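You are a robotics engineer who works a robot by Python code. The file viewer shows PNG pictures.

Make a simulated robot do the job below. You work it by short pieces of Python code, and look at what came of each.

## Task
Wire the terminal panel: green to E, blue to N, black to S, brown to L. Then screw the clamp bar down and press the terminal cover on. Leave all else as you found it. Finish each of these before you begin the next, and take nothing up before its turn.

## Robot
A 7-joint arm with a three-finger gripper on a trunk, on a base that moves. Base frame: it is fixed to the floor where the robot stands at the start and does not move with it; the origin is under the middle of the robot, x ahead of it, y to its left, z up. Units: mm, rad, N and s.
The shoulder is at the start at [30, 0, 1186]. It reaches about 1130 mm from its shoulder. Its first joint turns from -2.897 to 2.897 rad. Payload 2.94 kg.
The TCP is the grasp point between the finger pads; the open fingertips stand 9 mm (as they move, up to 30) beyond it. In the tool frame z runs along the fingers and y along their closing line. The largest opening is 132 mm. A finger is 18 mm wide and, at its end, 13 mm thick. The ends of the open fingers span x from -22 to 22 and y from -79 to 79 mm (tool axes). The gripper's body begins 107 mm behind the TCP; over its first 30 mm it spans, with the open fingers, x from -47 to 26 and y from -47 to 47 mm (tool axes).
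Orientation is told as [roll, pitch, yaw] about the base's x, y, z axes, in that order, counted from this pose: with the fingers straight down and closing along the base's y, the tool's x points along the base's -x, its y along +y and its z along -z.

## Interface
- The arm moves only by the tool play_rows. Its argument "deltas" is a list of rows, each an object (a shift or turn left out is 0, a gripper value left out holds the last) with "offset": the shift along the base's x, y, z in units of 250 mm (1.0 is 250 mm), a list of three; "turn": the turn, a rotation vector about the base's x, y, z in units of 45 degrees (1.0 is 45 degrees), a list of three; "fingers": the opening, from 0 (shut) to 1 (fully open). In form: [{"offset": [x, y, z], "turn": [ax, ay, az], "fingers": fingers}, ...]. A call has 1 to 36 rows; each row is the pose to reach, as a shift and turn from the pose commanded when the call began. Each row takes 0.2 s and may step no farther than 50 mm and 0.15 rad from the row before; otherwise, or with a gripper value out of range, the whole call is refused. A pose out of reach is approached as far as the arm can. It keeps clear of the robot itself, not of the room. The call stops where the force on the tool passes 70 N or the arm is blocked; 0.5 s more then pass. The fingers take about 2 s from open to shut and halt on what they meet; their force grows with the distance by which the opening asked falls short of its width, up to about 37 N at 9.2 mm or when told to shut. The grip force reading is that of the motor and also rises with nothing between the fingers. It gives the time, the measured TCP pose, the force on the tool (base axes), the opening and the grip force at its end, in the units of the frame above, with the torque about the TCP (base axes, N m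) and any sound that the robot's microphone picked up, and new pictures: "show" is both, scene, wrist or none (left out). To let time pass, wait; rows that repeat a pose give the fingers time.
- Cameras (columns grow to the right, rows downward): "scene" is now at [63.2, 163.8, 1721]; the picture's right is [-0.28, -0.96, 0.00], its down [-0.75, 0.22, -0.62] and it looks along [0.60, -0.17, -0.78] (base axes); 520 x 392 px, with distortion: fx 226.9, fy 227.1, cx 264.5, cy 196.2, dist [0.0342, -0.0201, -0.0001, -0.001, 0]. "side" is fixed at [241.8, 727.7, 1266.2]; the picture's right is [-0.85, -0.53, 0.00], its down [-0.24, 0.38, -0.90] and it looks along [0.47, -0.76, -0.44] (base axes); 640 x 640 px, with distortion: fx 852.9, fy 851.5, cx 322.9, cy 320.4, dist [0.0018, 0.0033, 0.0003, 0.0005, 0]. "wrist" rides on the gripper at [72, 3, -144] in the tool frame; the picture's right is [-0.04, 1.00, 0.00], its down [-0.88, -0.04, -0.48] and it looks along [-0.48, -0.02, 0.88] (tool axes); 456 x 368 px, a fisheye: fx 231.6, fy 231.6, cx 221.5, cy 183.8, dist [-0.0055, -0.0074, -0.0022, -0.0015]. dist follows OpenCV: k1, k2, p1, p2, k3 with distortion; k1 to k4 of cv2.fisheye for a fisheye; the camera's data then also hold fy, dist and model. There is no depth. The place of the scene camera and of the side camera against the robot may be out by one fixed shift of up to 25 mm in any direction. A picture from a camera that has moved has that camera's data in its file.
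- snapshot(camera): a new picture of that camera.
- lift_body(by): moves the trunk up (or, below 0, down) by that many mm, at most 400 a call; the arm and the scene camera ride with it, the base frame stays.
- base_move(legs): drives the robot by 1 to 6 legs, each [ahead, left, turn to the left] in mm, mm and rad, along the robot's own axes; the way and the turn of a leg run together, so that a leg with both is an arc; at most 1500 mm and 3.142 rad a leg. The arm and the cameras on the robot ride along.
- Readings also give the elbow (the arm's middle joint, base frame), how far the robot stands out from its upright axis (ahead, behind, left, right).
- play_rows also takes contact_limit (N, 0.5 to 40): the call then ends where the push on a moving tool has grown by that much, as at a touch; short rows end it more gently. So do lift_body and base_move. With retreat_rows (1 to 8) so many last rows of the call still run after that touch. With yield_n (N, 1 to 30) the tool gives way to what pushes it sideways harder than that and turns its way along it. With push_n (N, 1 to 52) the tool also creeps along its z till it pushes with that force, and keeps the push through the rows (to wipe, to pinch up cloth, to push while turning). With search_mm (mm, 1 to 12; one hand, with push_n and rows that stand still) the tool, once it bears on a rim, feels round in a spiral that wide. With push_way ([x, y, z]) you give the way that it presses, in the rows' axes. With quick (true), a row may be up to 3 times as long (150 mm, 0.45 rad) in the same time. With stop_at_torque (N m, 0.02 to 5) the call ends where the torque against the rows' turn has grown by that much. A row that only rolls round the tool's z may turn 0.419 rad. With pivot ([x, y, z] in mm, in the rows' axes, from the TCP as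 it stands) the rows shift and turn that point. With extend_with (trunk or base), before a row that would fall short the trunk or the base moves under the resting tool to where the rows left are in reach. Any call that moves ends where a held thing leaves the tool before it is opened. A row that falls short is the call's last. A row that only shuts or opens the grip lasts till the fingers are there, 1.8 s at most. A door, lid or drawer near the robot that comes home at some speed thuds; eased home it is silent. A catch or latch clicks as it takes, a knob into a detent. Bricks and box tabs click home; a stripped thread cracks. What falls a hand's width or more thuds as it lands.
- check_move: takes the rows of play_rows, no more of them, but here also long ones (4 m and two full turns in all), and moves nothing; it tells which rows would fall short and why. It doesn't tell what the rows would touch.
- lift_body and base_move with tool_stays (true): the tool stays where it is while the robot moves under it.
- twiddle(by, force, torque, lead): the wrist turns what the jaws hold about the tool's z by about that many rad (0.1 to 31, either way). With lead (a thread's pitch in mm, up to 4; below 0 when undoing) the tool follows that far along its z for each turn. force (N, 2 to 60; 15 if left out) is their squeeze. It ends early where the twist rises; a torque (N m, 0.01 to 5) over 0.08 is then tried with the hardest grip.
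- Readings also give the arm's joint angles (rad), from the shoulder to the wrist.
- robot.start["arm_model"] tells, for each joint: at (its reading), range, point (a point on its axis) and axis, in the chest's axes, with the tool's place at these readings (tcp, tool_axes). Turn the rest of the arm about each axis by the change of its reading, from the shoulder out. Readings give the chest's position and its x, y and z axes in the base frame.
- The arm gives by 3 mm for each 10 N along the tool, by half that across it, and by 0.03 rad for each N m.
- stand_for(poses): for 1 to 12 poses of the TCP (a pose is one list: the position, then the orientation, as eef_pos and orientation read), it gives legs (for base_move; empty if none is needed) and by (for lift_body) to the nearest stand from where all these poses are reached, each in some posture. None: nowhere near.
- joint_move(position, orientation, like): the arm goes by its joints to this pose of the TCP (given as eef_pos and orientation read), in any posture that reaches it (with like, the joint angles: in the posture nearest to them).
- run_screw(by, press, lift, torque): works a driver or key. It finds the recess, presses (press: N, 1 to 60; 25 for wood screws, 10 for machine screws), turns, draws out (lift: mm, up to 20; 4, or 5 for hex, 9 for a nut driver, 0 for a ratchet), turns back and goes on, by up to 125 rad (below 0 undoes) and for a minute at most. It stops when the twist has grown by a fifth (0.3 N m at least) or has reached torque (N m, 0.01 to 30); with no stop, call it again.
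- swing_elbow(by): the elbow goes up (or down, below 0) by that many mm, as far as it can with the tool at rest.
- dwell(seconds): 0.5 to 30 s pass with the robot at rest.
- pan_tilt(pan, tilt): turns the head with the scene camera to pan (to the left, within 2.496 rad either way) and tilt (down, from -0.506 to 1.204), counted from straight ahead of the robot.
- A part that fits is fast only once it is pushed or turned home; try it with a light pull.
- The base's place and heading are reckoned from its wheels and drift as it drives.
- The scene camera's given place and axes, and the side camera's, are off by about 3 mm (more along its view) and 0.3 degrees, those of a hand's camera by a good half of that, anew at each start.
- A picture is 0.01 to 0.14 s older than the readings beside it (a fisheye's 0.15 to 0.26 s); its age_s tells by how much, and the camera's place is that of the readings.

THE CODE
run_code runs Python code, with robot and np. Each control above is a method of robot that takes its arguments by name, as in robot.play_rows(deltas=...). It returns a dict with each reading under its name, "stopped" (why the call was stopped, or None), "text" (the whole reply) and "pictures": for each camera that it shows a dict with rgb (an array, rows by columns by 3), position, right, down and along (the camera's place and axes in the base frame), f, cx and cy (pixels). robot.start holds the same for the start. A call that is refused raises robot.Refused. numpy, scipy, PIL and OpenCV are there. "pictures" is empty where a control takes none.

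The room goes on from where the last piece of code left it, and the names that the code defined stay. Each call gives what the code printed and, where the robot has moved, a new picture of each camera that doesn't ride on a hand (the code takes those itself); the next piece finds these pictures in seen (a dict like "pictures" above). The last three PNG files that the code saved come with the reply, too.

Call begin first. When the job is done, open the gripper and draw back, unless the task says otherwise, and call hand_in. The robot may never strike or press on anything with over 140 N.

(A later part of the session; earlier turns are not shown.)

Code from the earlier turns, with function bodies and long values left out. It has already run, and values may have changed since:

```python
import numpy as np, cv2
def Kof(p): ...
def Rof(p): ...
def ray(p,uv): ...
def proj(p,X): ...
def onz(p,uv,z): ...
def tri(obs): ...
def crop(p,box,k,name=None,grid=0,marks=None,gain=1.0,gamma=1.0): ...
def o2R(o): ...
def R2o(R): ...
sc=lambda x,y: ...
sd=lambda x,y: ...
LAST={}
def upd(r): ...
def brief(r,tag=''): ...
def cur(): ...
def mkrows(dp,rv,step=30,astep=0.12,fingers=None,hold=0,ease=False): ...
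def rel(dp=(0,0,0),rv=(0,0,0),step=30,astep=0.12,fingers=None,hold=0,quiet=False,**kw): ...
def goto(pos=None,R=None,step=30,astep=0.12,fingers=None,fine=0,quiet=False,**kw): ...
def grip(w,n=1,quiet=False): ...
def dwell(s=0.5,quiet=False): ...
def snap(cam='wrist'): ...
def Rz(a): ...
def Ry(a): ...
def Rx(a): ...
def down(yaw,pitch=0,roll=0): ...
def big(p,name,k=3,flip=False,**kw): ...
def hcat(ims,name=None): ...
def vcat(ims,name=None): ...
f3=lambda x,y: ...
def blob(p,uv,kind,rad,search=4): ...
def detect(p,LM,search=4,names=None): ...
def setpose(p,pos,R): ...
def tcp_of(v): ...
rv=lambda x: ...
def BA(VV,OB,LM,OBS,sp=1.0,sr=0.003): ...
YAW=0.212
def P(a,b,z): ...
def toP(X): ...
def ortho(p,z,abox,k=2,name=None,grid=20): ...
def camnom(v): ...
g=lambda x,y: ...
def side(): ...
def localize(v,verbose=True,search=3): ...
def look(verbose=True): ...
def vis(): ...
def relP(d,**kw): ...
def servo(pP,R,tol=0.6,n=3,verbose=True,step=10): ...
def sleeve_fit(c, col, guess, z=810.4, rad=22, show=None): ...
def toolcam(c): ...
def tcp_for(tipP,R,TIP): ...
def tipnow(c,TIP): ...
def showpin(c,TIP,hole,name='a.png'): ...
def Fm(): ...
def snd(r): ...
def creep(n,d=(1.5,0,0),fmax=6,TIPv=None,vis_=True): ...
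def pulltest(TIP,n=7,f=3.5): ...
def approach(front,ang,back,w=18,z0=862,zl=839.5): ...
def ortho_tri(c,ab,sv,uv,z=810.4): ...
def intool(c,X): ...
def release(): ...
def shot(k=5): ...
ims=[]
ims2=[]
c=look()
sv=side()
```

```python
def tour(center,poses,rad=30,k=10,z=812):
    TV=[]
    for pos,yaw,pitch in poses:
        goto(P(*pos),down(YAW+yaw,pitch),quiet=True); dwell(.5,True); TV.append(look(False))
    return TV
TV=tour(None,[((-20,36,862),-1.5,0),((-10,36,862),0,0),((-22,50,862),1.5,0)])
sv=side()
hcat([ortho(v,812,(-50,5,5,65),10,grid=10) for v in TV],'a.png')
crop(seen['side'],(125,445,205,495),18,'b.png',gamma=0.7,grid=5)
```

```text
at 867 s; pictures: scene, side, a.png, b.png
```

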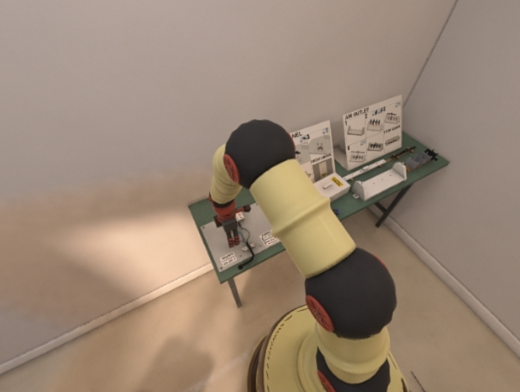

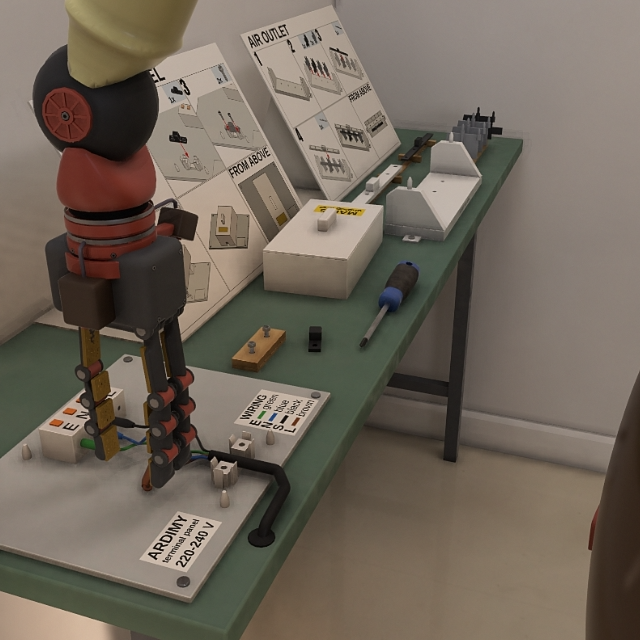

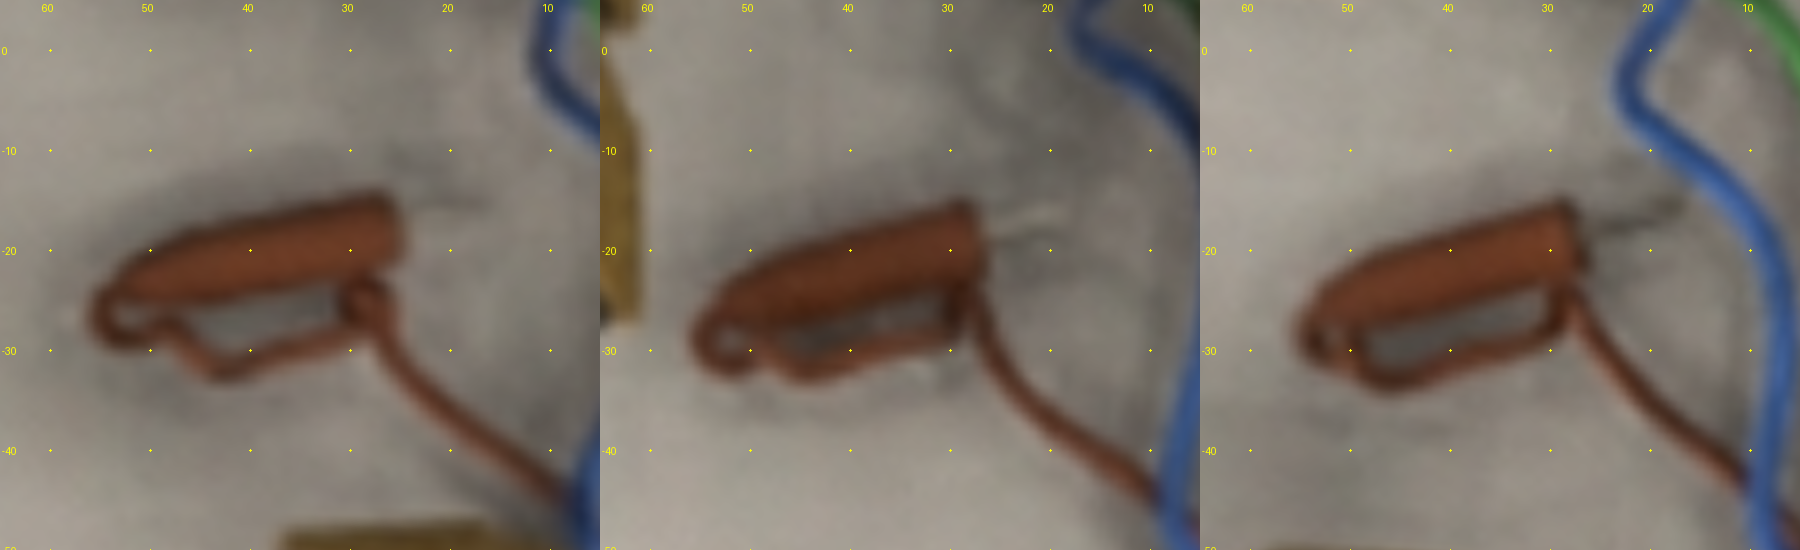

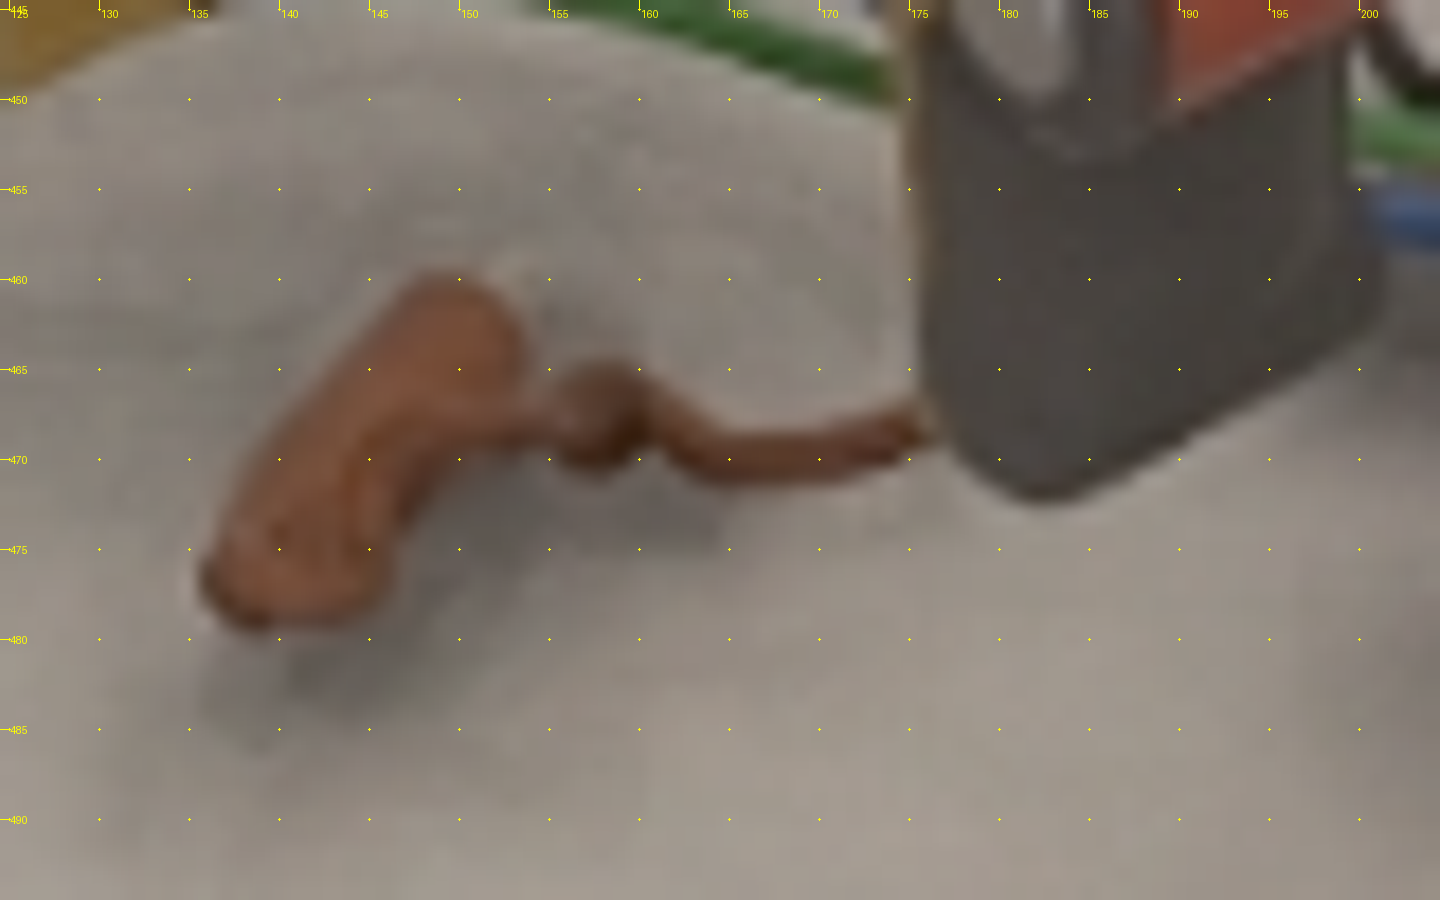

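```python
goto(P(-24,45,864),down(YAW-1.3),quiet=True); dwell(20,True)
c=look(); sv=side()
hcat([ortho(c,812,(-55,5,0,70),12,grid=10),crop(sv,(125,445,195,505),12,gamma=0.7,grid=5)],'a.png')
```

```text
loc n 2 tcp(panel) [-23.69  43.91 861.8 ] ori [   -3.1     3.5 -1296.3] corr [-0.    0.45 -0.64  0.17 -0.12 -0.33] vs read [-0.2  -0.38 -1.4 ]
at 898 s; pictures: scene, side, a.png
```

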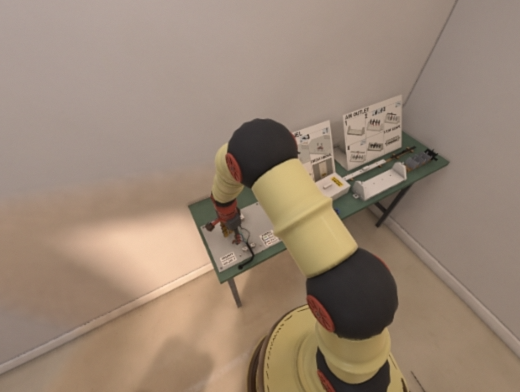

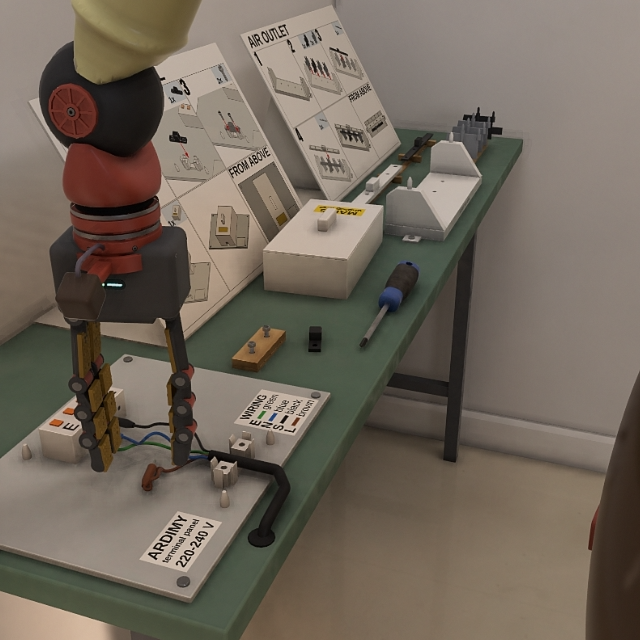

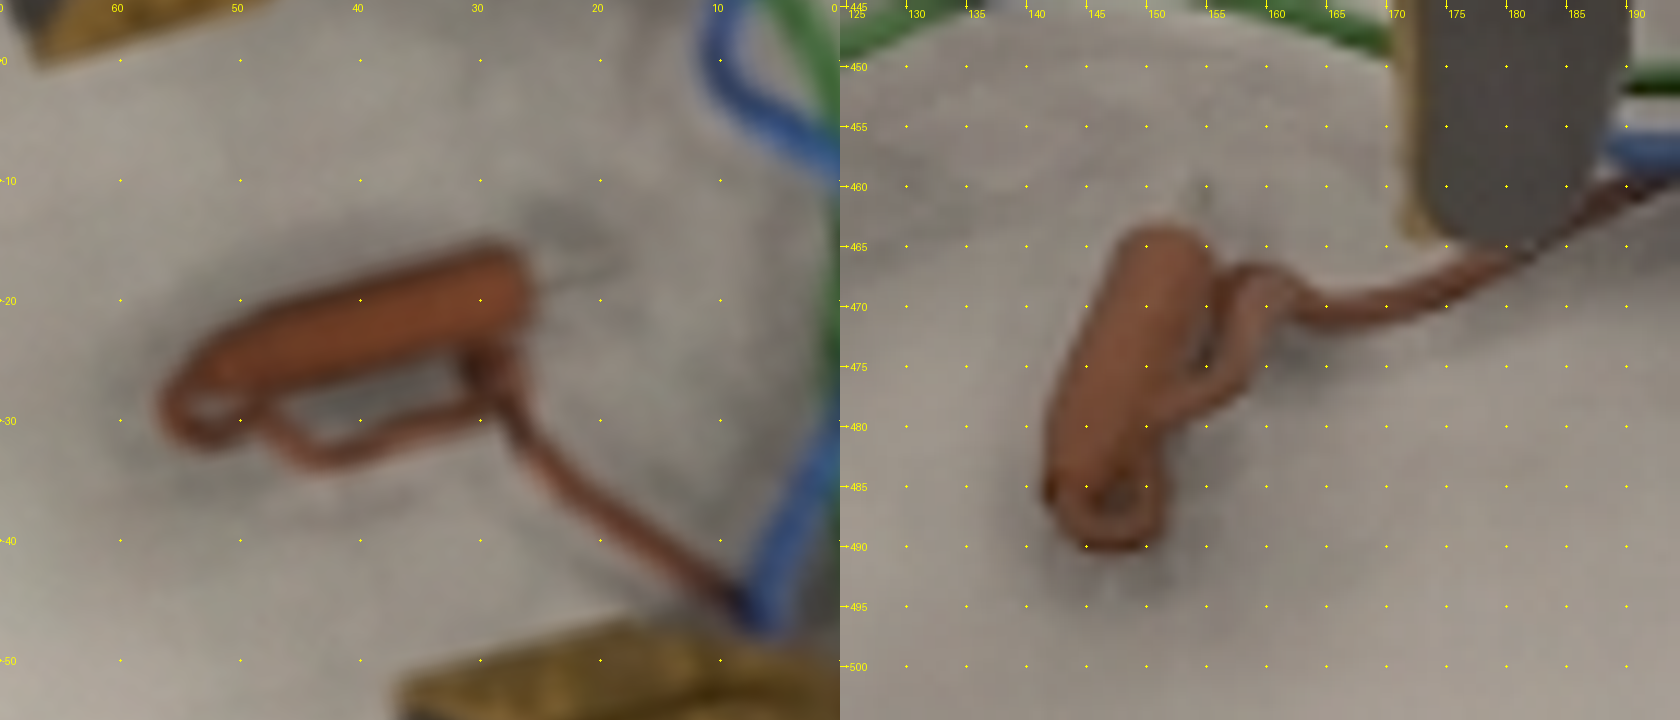

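```python
c=approach((-22.8,33.6),-1.32,21,w=21,z0=858,zl=842)
r=relP([0,0,-7],step=1,contact_limit=3); dwell(.5,True)
c=look(); a0=crop(c,(170,90,270,220),7,gamma=.8)
grip(6,1); dwell(.5); c=look(); a1=crop(c,(170,90,270,220),7,gamma=.8)
hcat([a0,a1],'a.png')
```

```text
servo n 6 at [-28.52  54.3  858.62] err [-0.22  0.43  0.62] rot err [ 3.5 -2.   1.4] iters 1
servo n 5 at [-28.05  53.88 841.53] err [ 0.25  0.01 -0.47] rot err [-2.7  0.6  1.9] iters 1
 t 920.2 pos [666.9, 312.3, 837.0] ori [0.0, 0.002, -1.11] F [-0.8, -0.2, 0.3] T [0.01, -0.01, 0.05] w 20.7 gf 0.1 stop None ["joints allow a turn about the tool's z of: [1.571, -4.363]"]
loc n 5 tcp(panel) [-27.94  55.12 836.68] ori [    1.1     4.4 -1321.6] corr [ 0.19  0.56 -1.06  1.38 -0.03 -0.01] vs read [-0.39  0.24 -0.32]
 t 924.3 pos [668.4, 313.5, 838.5] ori [0.0, 0.003, -1.103] F [0.9, 0.8, 3.2] T [-0.01, -0.07, 0.04] w 5.9 gf 0.8 stop None ['mean force: [0.45, 0.08, 1.06]', "joints allow a turn about the tool's z of: [1.571, -4.363]"]
 t 924.8 pos [668.4, 313.5, 838.5] ori [0.0, 0.001, -1.103] F [0.7, 0.9, 3.8] T [-0.04, -0.05, 0.04] w 5.9 gf 0.8 stop None ['mean force: [1.38, 0.54, 3.53]']
loc n 5 tcp(panel) [-27.19  55.42 837.79] ori [    2.1     1.  -1315.8] corr [ 0.03  0.01 -0.2  -0.07  0.09  0.43] vs read [-1.46 -0.3  -0.71]
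at 925 s; pictures: scene, side, a.png
```

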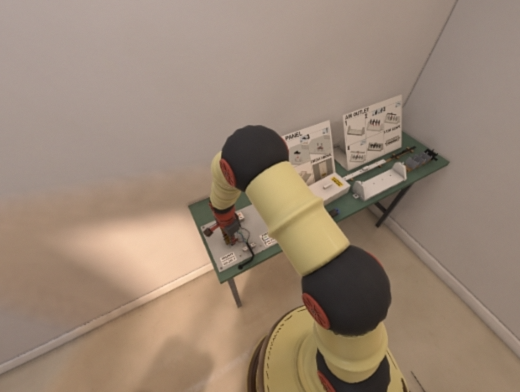

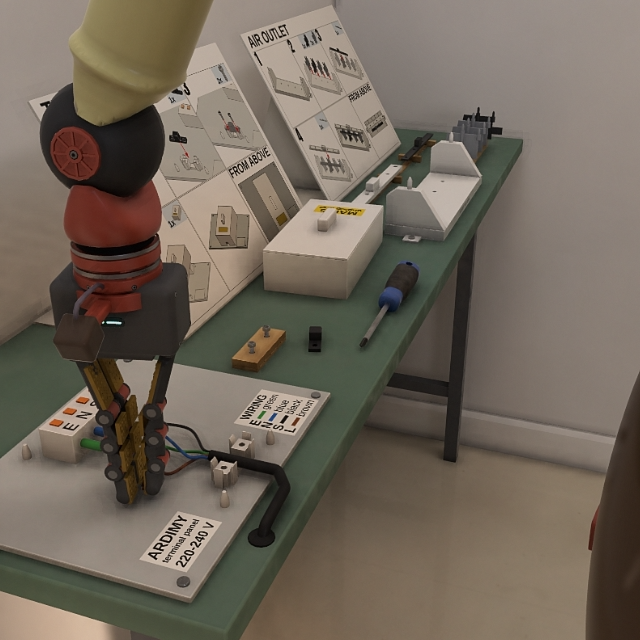

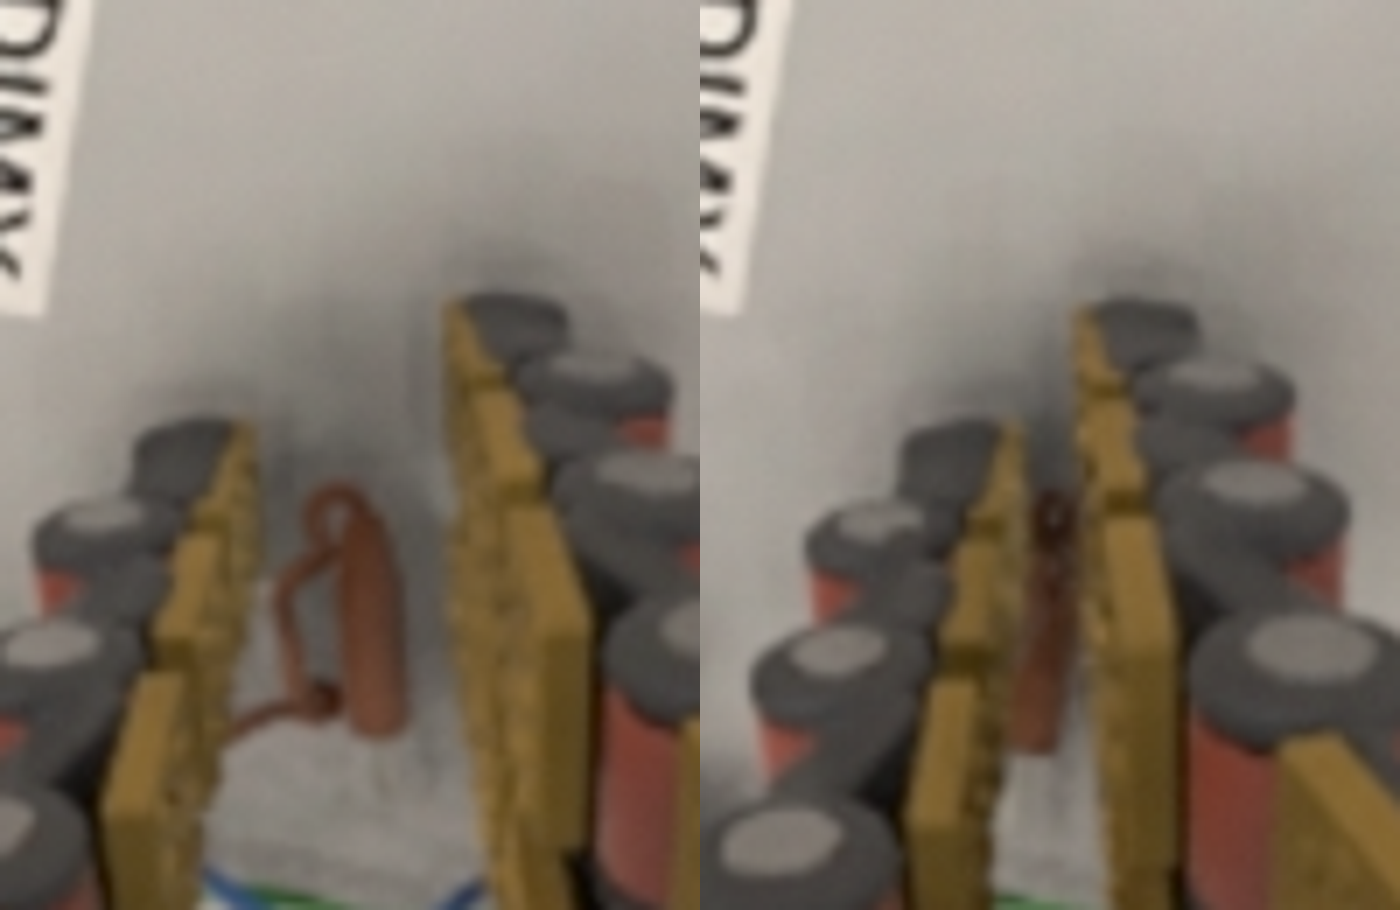

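```python
grip(24,1); relP([0,0,6],quiet=True); dwell(1)
c=look(); sv=side()
hcat([ortho(c,811,(-55,5,0,70),12,grid=10),crop(sv,(115,445,185,515),12,gamma=0.7,grid=5)],'a.png')
```

```text
t 925.8 pos [666.3, 313.1, 836.5] ori [-0.001, 0.001, -1.103] F [0.1, 0.7, -0.3] T [-0.03, -0.01, 0.04] w 24.2 gf 0.4 stop None ['mean force: [0.62, 0.38, 1.64]', "joints allow a turn about the tool's z of: [1.571, -4.363]"]
 t 927.4 pos [665.7, 313.3, 841.4] ori [-0.001, 0.001, -1.103] F [-0.2, 0.3, 0.1] T [-0.03, -0.02, 0.01] w 24.2 gf 0.0 stop None ['mean force: [-0.15, 0.07, 0.14]']
loc n 5 tcp(panel) [-28.16  55.03 841.44] ori [    0.5     2.  -1316.6] corr [-0.02 -0.04 -0.4   0.14 -0.01 -0.  ] vs read [ 0.25 -1.06  0.04]
at 930 s; pictures: scene, side, a.png
```

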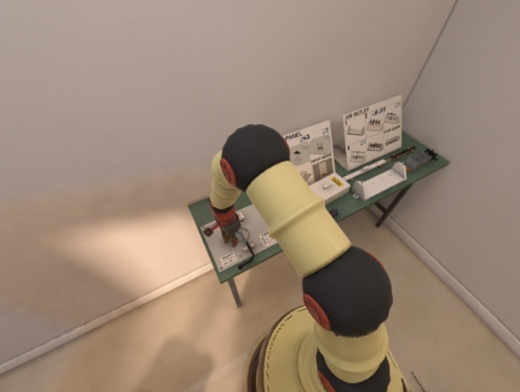

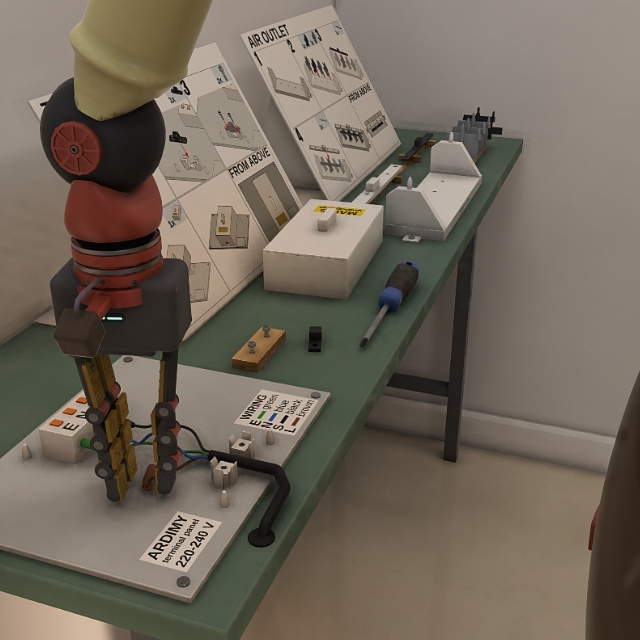

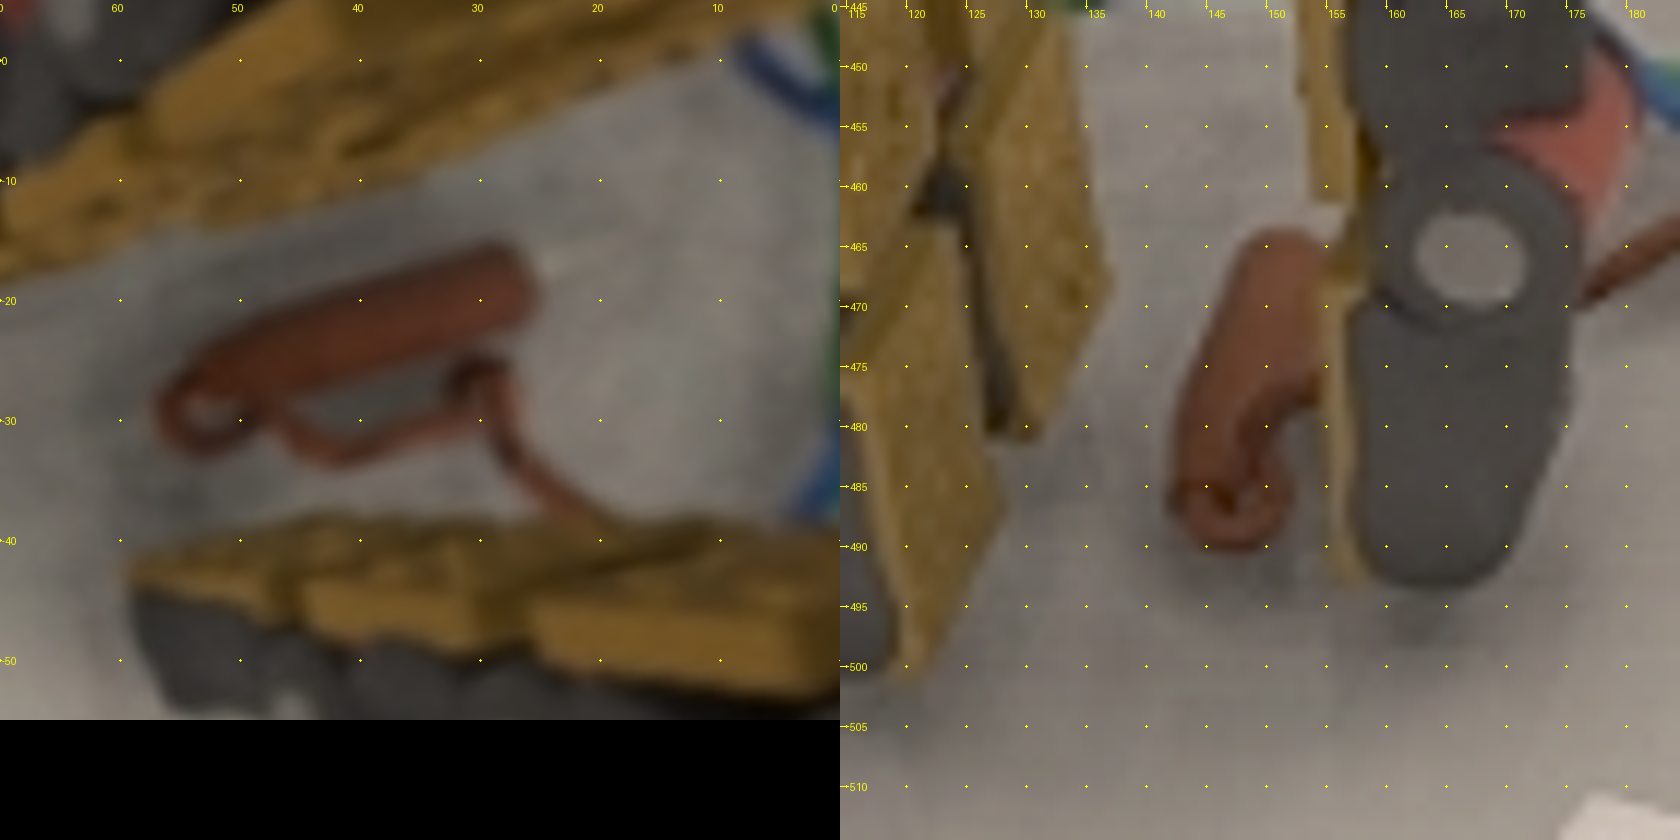

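```python
grip(20,1,True)
relP([1.0,-3.5,0],quiet=True)
r=relP([0,0,-10],step=1,contact_limit=3); dwell(.5)
c=look(); a0=crop(c,(170,90,270,220),7,gamma=.8)
grip(3,1); dwell(.5); c=look(); a1=crop(c,(170,90,270,220),7,gamma=.8)
hcat([a0,a1],'a.png')
```

```text
t 937.0 pos [668.0, 310.7, 835.0] ori [-0.002, -0.001, -1.105] F [0.5, 0.2, -1.3] T [0.04, -0.02, -0.02] w 19.7 gf 0.1 stop stopped in row 9: the force on the tool changed by as much as was asked; the commanded pose now lies on the row's line, as far along as the tool got ["joints allow a turn about the tool's z of: [1.571, -4.363]", "stopped in row 9: the force on the tool changed by as much as was asked; the commanded pose now lies on the row's line, as far along as the tool got"]
 t 937.5 pos [668.1, 310.6, 835.1] ori [-0.002, -0.001, -1.105] F [0.5, -0.4, 0.2] T [-0.01, 0.02, -0.01] w 19.7 gf 0.1 stop None ['mean force: [0.1, 0.39, -0.11]']
loc n 6 tcp(panel) [-27.22  51.87 834.85] ori [   -2.8     1.  -1317.2] corr [ 0.96  0.43 -0.76  0.02 -0.05  1.4 ] vs read [-0.59 -1.08 -0.25]
 t 941.6 pos [667.5, 309.9, 834.9] ori [-0.002, 0.001, -1.105] F [-0.3, 0.9, 0.7] T [0.0, -0.01, 0.0] w 8.3 gf 19.1 stop None ['mean force: [0.34, 0.09, 0.34]', "joints allow a turn about the tool's z of: [1.571, -4.363]"]
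 t 942.2 pos [667.5, 309.9, 834.9] ori [-0.002, 0.001, -1.105] F [-0.3, -0.3, -0.2] T [0.02, 0.01, 0.02] w 8.3 gf 18.8 stop None ['mean force: [0.41, 0.03, -0.08]']
loc n 6 tcp(panel) [-27.98  51.72 835.08] ori [   -1.3     3.7 -1315.5] corr [ 0.04 -0.8   0.08  1.5  -0.31 -0.38] vs read [-0.62 -0.67  0.18]
at 942 s; pictures: scene, side, a.png
```

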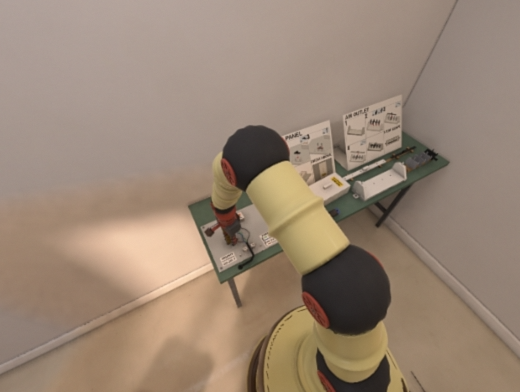

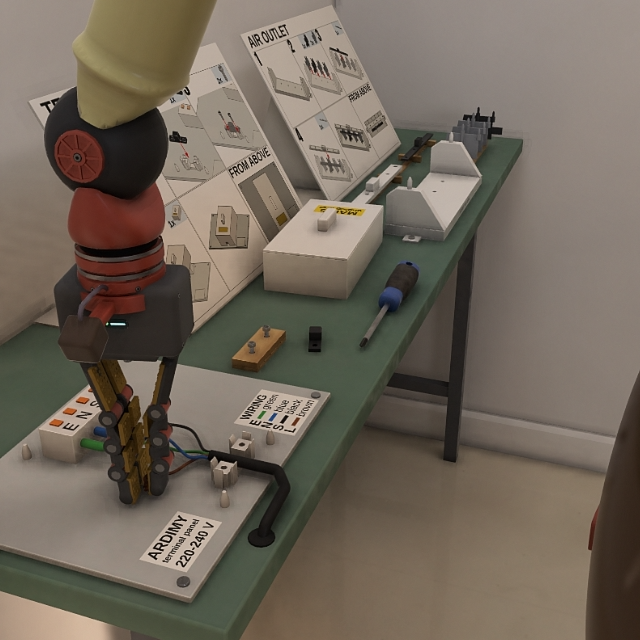

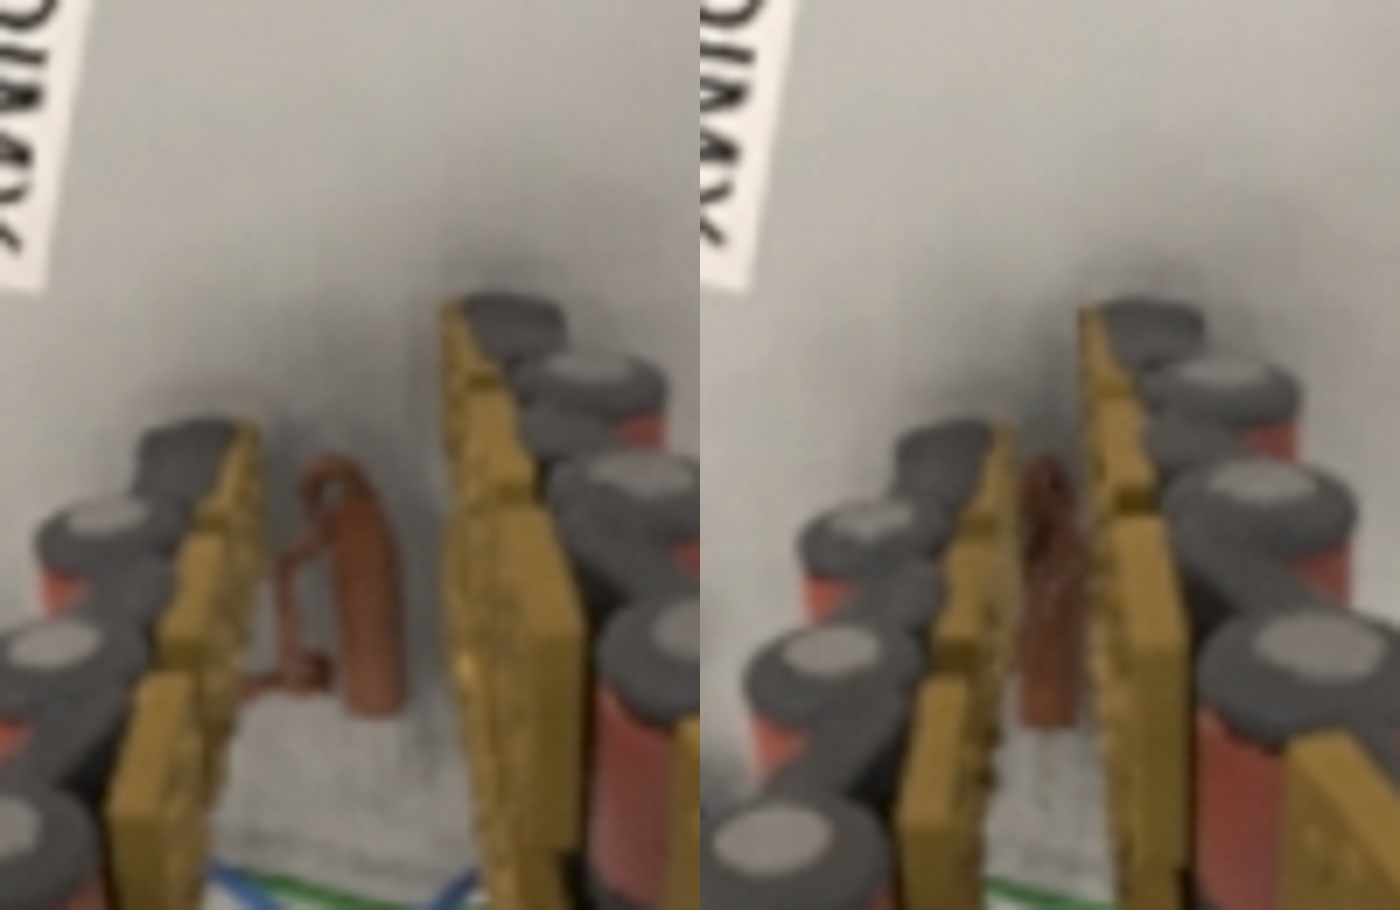

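```python
relP([0,0,2.5],quiet=True)
for i in range(14):
    relP([0.9,1.8,0],step=1,quiet=True); F=Fm(); print(toP(cur()[0]),F,LAST['grip_width'])
    if np.linalg.norm(F)>2: break
c=look(); sv=side()
hcat([ortho(c,812,(-65,15,-5,85),9,grid=10),crop(sv,(105,440,215,530),8,gamma=0.7,grid=5)],'a.png')
```

```text
[-26.01  53.94 837.6 ] [-0.09 -0.36 -0.01] 8.3
[-24.4   55.23 837.4 ] [-0.36 -0.69  0.06] 8.3
[-23.27  55.29 837.2 ] [-0.41 -0.38 -0.16] 8.3
[-24.65  58.86 838.2 ] [-0.68 -1.06 -0.33] 8.3
[-23.38  59.51 836.4 ] [-0.64 -1.05 -0.24] 8.3
[-21.38  62.15 838.4 ] [-1.16 -2.32 -0.38] 8.3
loc n 6 tcp(panel) [-22.47  61.89 837.89] ori [   -2.3     4.7 -1316.6] corr [ 0.7   0.25 -0.04  1.31  0.13 -0.13] vs read [-1.09 -0.26 -0.51]
at 952 s; pictures: scene, side, a.png
```

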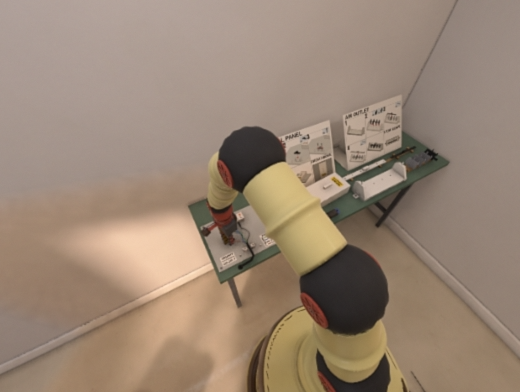

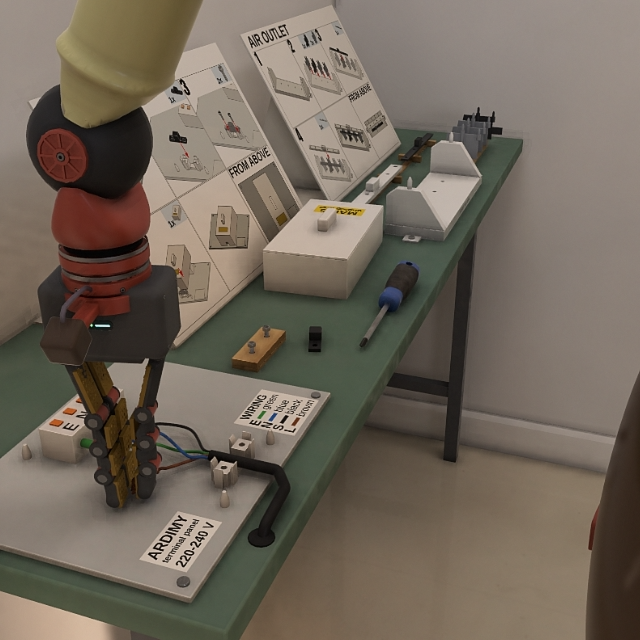

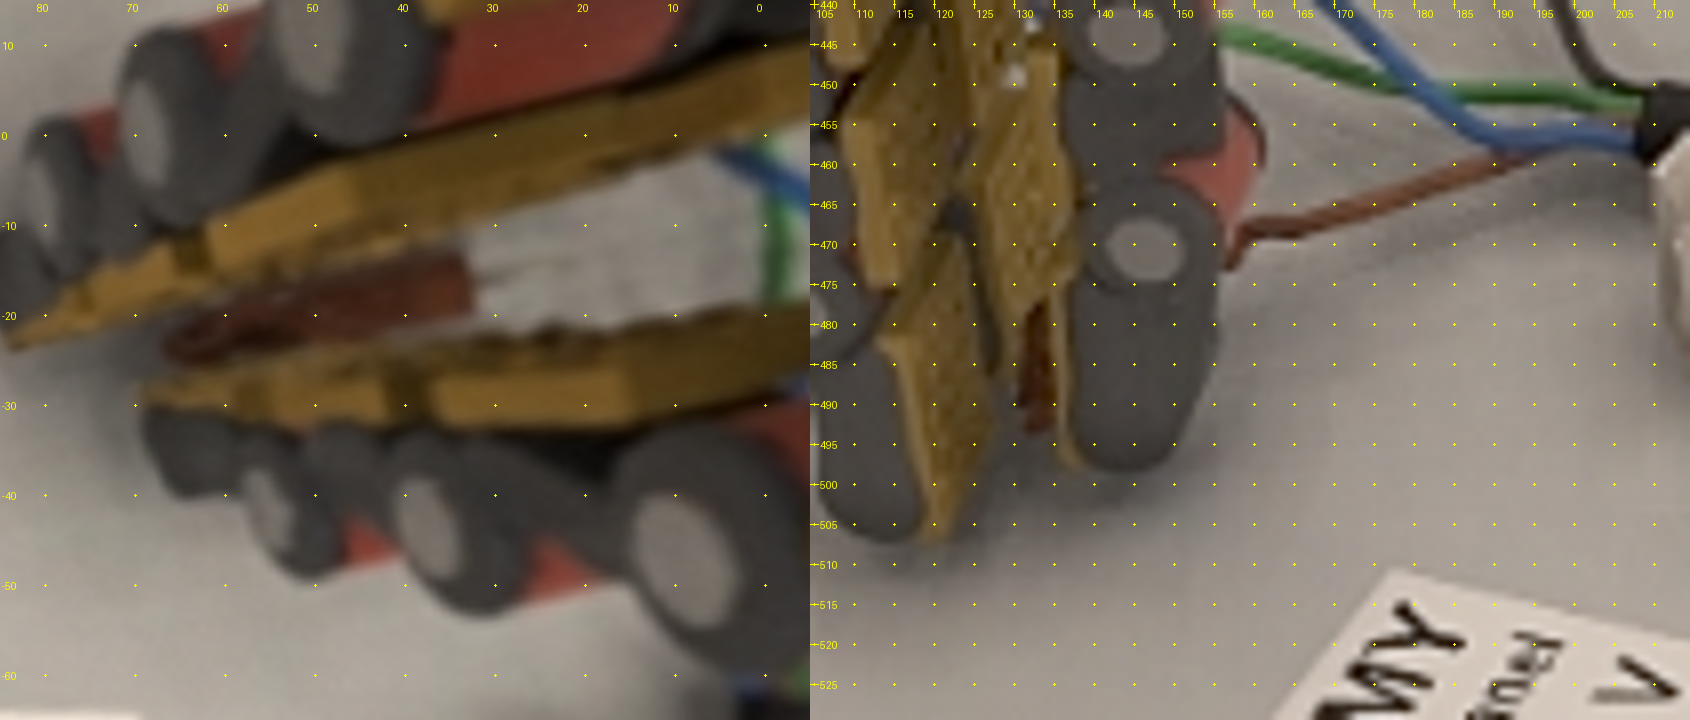

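```python
relP([-1.8,-3.6,0],step=1,quiet=True); print(Fm())
for i in range(4):
    p,R=cur(); piv=R@np.array([-9,-4,24.])
    rel([0,0,0],[0,0,0.4],astep=0.05,quiet=True,pivot=piv.tolist(),contact_limit=4); F=Fm(); print(toP(cur()[0]),R2o(cur()[1])[2]-YAW,F)
    if np.linalg.norm(F)>2: relP([-1,-1.8,0],quiet=True)
c=look(); a0=crop(c,(140,90,280,220),6,gamma=.8)
relP([0,0,835.3-toP(c['T'][0])[2]],step=1,quiet=True,contact_limit=3)
grip(16,1); relP([0,0,25],step=3,quiet=True); grip(44,1,True); dwell(8,True)
c=look(); sv=side()
hcat([ortho(c,812,(-65,20,-5,85),9,grid=10),crop(sv,(95,440,205,530),8,gamma=0.7,grid=5)],'a.png'); a0.save('b.png')
```

```text
[ 0.2  -0.29  0.02]
[-27.35  59.13 837.6 ] -0.9190000000000002 [-0.57 -0.8  -0.61]
[-31.25  57.62 836.6 ] -0.5159999999999999 [-0.33 -1.09 -0.1 ]
[-32.97  54.41 836.9 ] -0.122 [-1.65 -2.62 -0.55]
 t 964.5 pos [658.6, 304.0, 836.1] ori [-0.002, 0.013, 0.477] F [-1.3, -2.6, -0.8] T [-0.05, 0.04, -0.07] w 8.3 gf 19.2 stop stopped in row 8: the force on the tool changed by as much as was asked; the commanded pose now lies on the row's line, as far along as the tool got ["joints allow a turn about the tool's z of: [3.142, -2.793]", "stopped in row 8: the force on the tool changed by as much as was asked; the commanded pose now lies on the row's line, as far along as the tool got"]
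[-36.61  49.36 836.  ] 0.281 [-2.11 -2.48 -0.44]
loc n 11 tcp(panel) [-35.74  46.72 837.16] ori [  3.5   8.8 280.8] corr [-0.92  0.13  0.31 -0.78  1.56 -1.31] vs read [0.43 0.52 0.76]
 t 967.1 pos [659.6, 302.4, 834.9] ori [0.004, 0.005, 0.495] F [-0.4, 0.3, 0.0] T [0.0, 0.01, 0.02] w 16.5 gf 0.5 stop None ['mean force: [0.11, 0.19, 0.14]', "joints allow a turn about the tool's z of: [3.142, -2.793]"]
loc n 13 tcp(panel) [-36.31  46.32 860.94] ori [  2.9   8.3 281.2] corr [-0.31 -0.94  1.16 -0.37  0.12 -0.19] vs read [-0.68  0.03 -0.66]
at 981 s; pictures: scene, side, a.png, b.png
```

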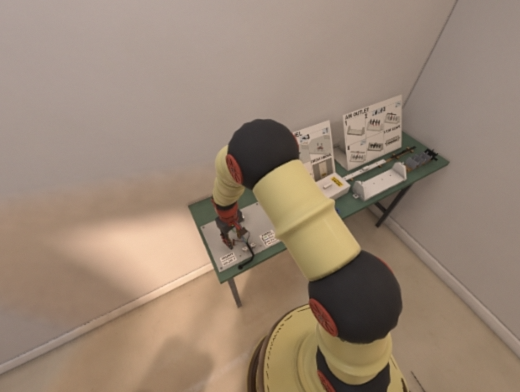

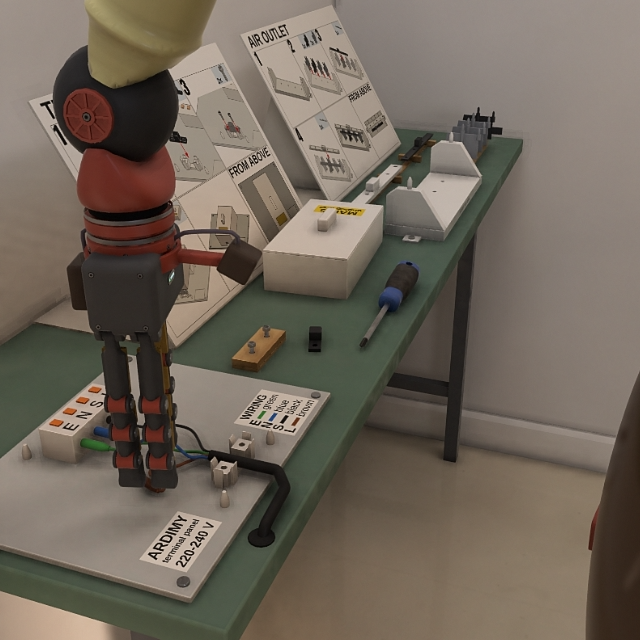

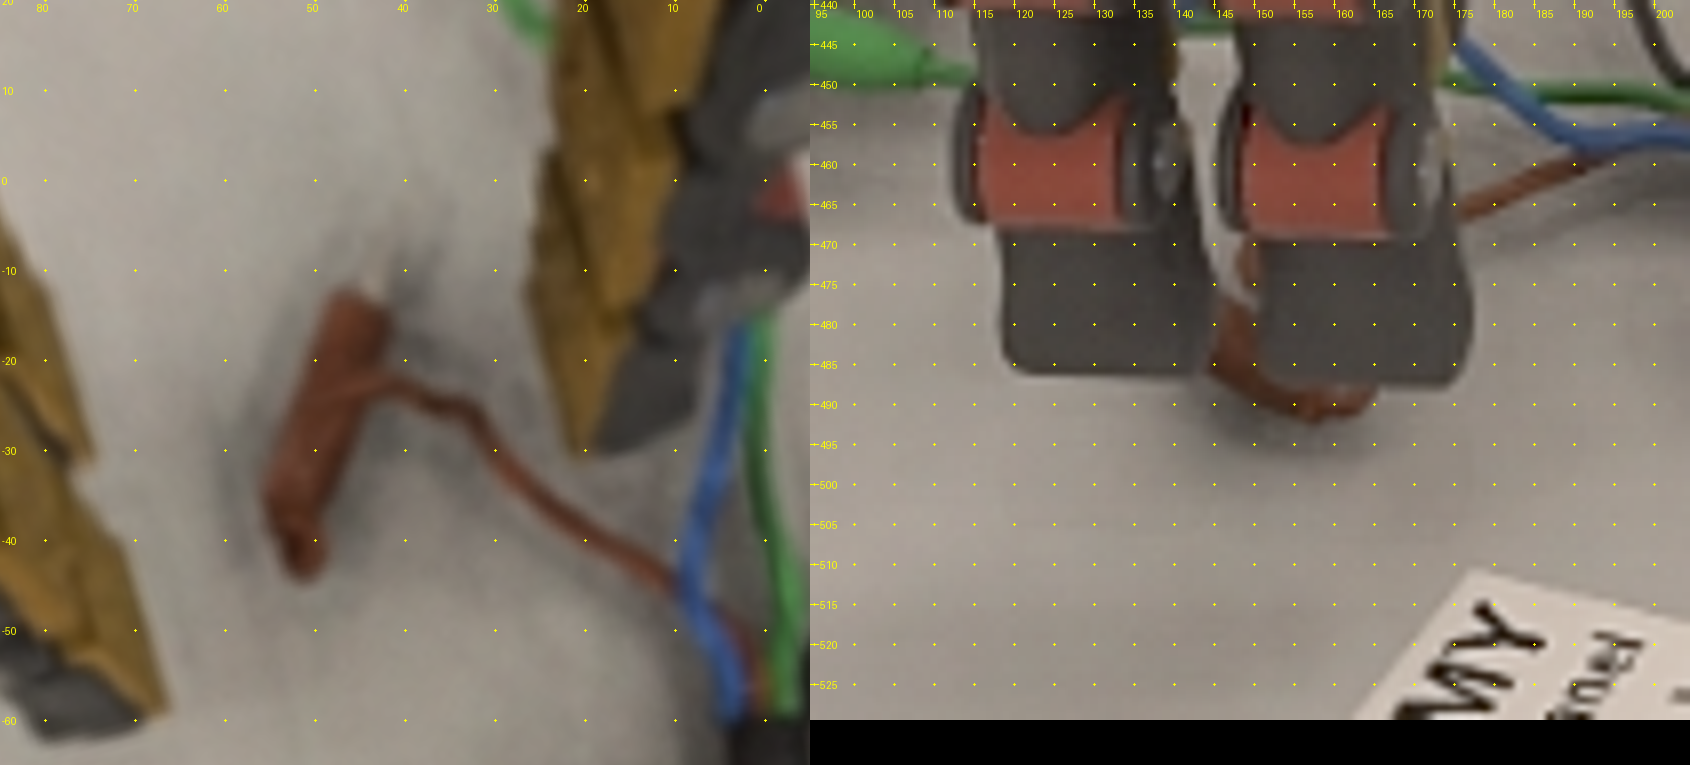

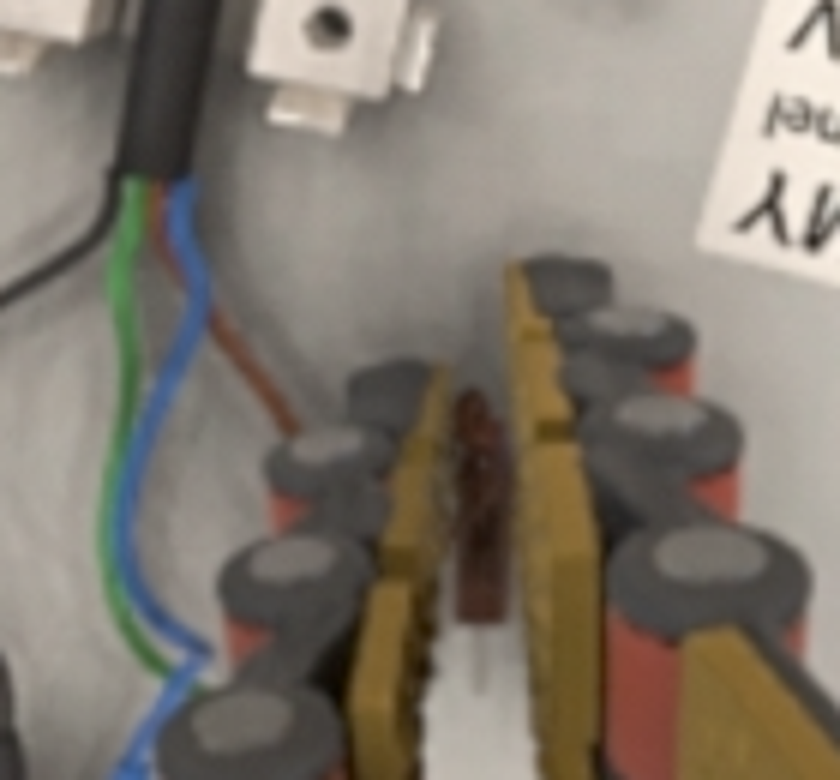

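```python
TV=tour(None,[((25,35,868),-0.35,0),((-14,44,860),-0.35,0)])
sv=side()
hcat([ortho(v,811,(-55,5,15,70),10,grid=10) for v in TV]+[crop(sv,(115,450,185,505),10,gamma=0.7,grid=5)],'a.png')
```

```text
at 993 s; pictures: scene, side, a.png
```

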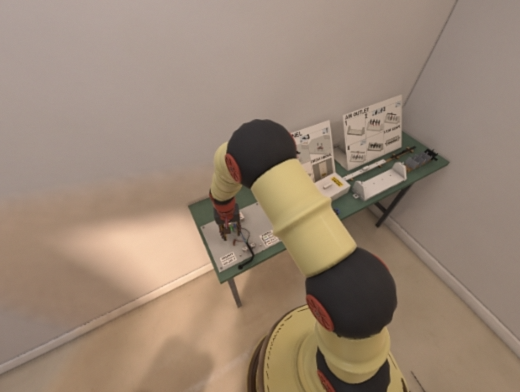

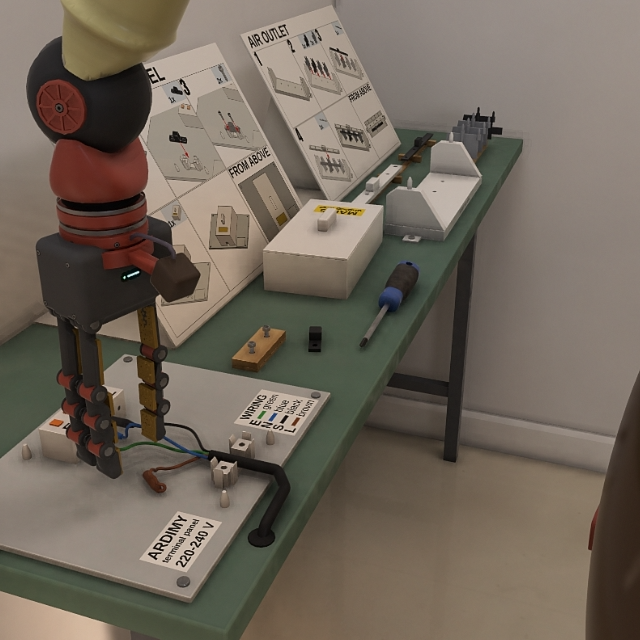

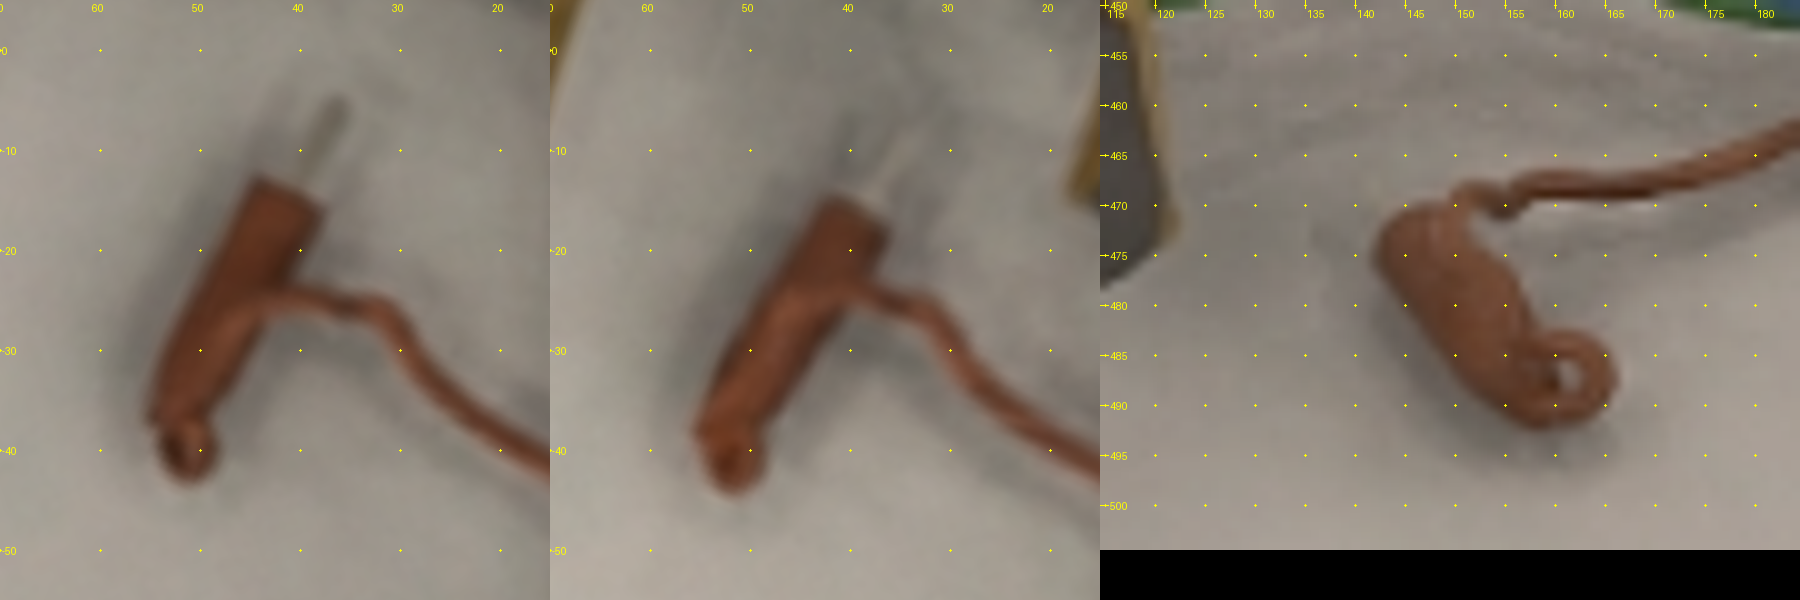

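```python
goto(P(-14,38,858),down(YAW-0.6),quiet=True); dwell(15,True)
c1=look(False); dwell(5,True); c=look()
hcat([ortho(v,810.6,(-50,5,15,65),14,grid=5) for v in (c1,c)],'a.png')
```

```text
loc n 12 tcp(panel) [-14.33  36.62 858.23] ori [  -0.5    0.4 -601. ] corr [-0.37 -0.03  0.05  0.67  0.19  0.14] vs read [ 0.41 -0.78 -0.27]
at 1020 s; pictures: scene, side, a.png
```

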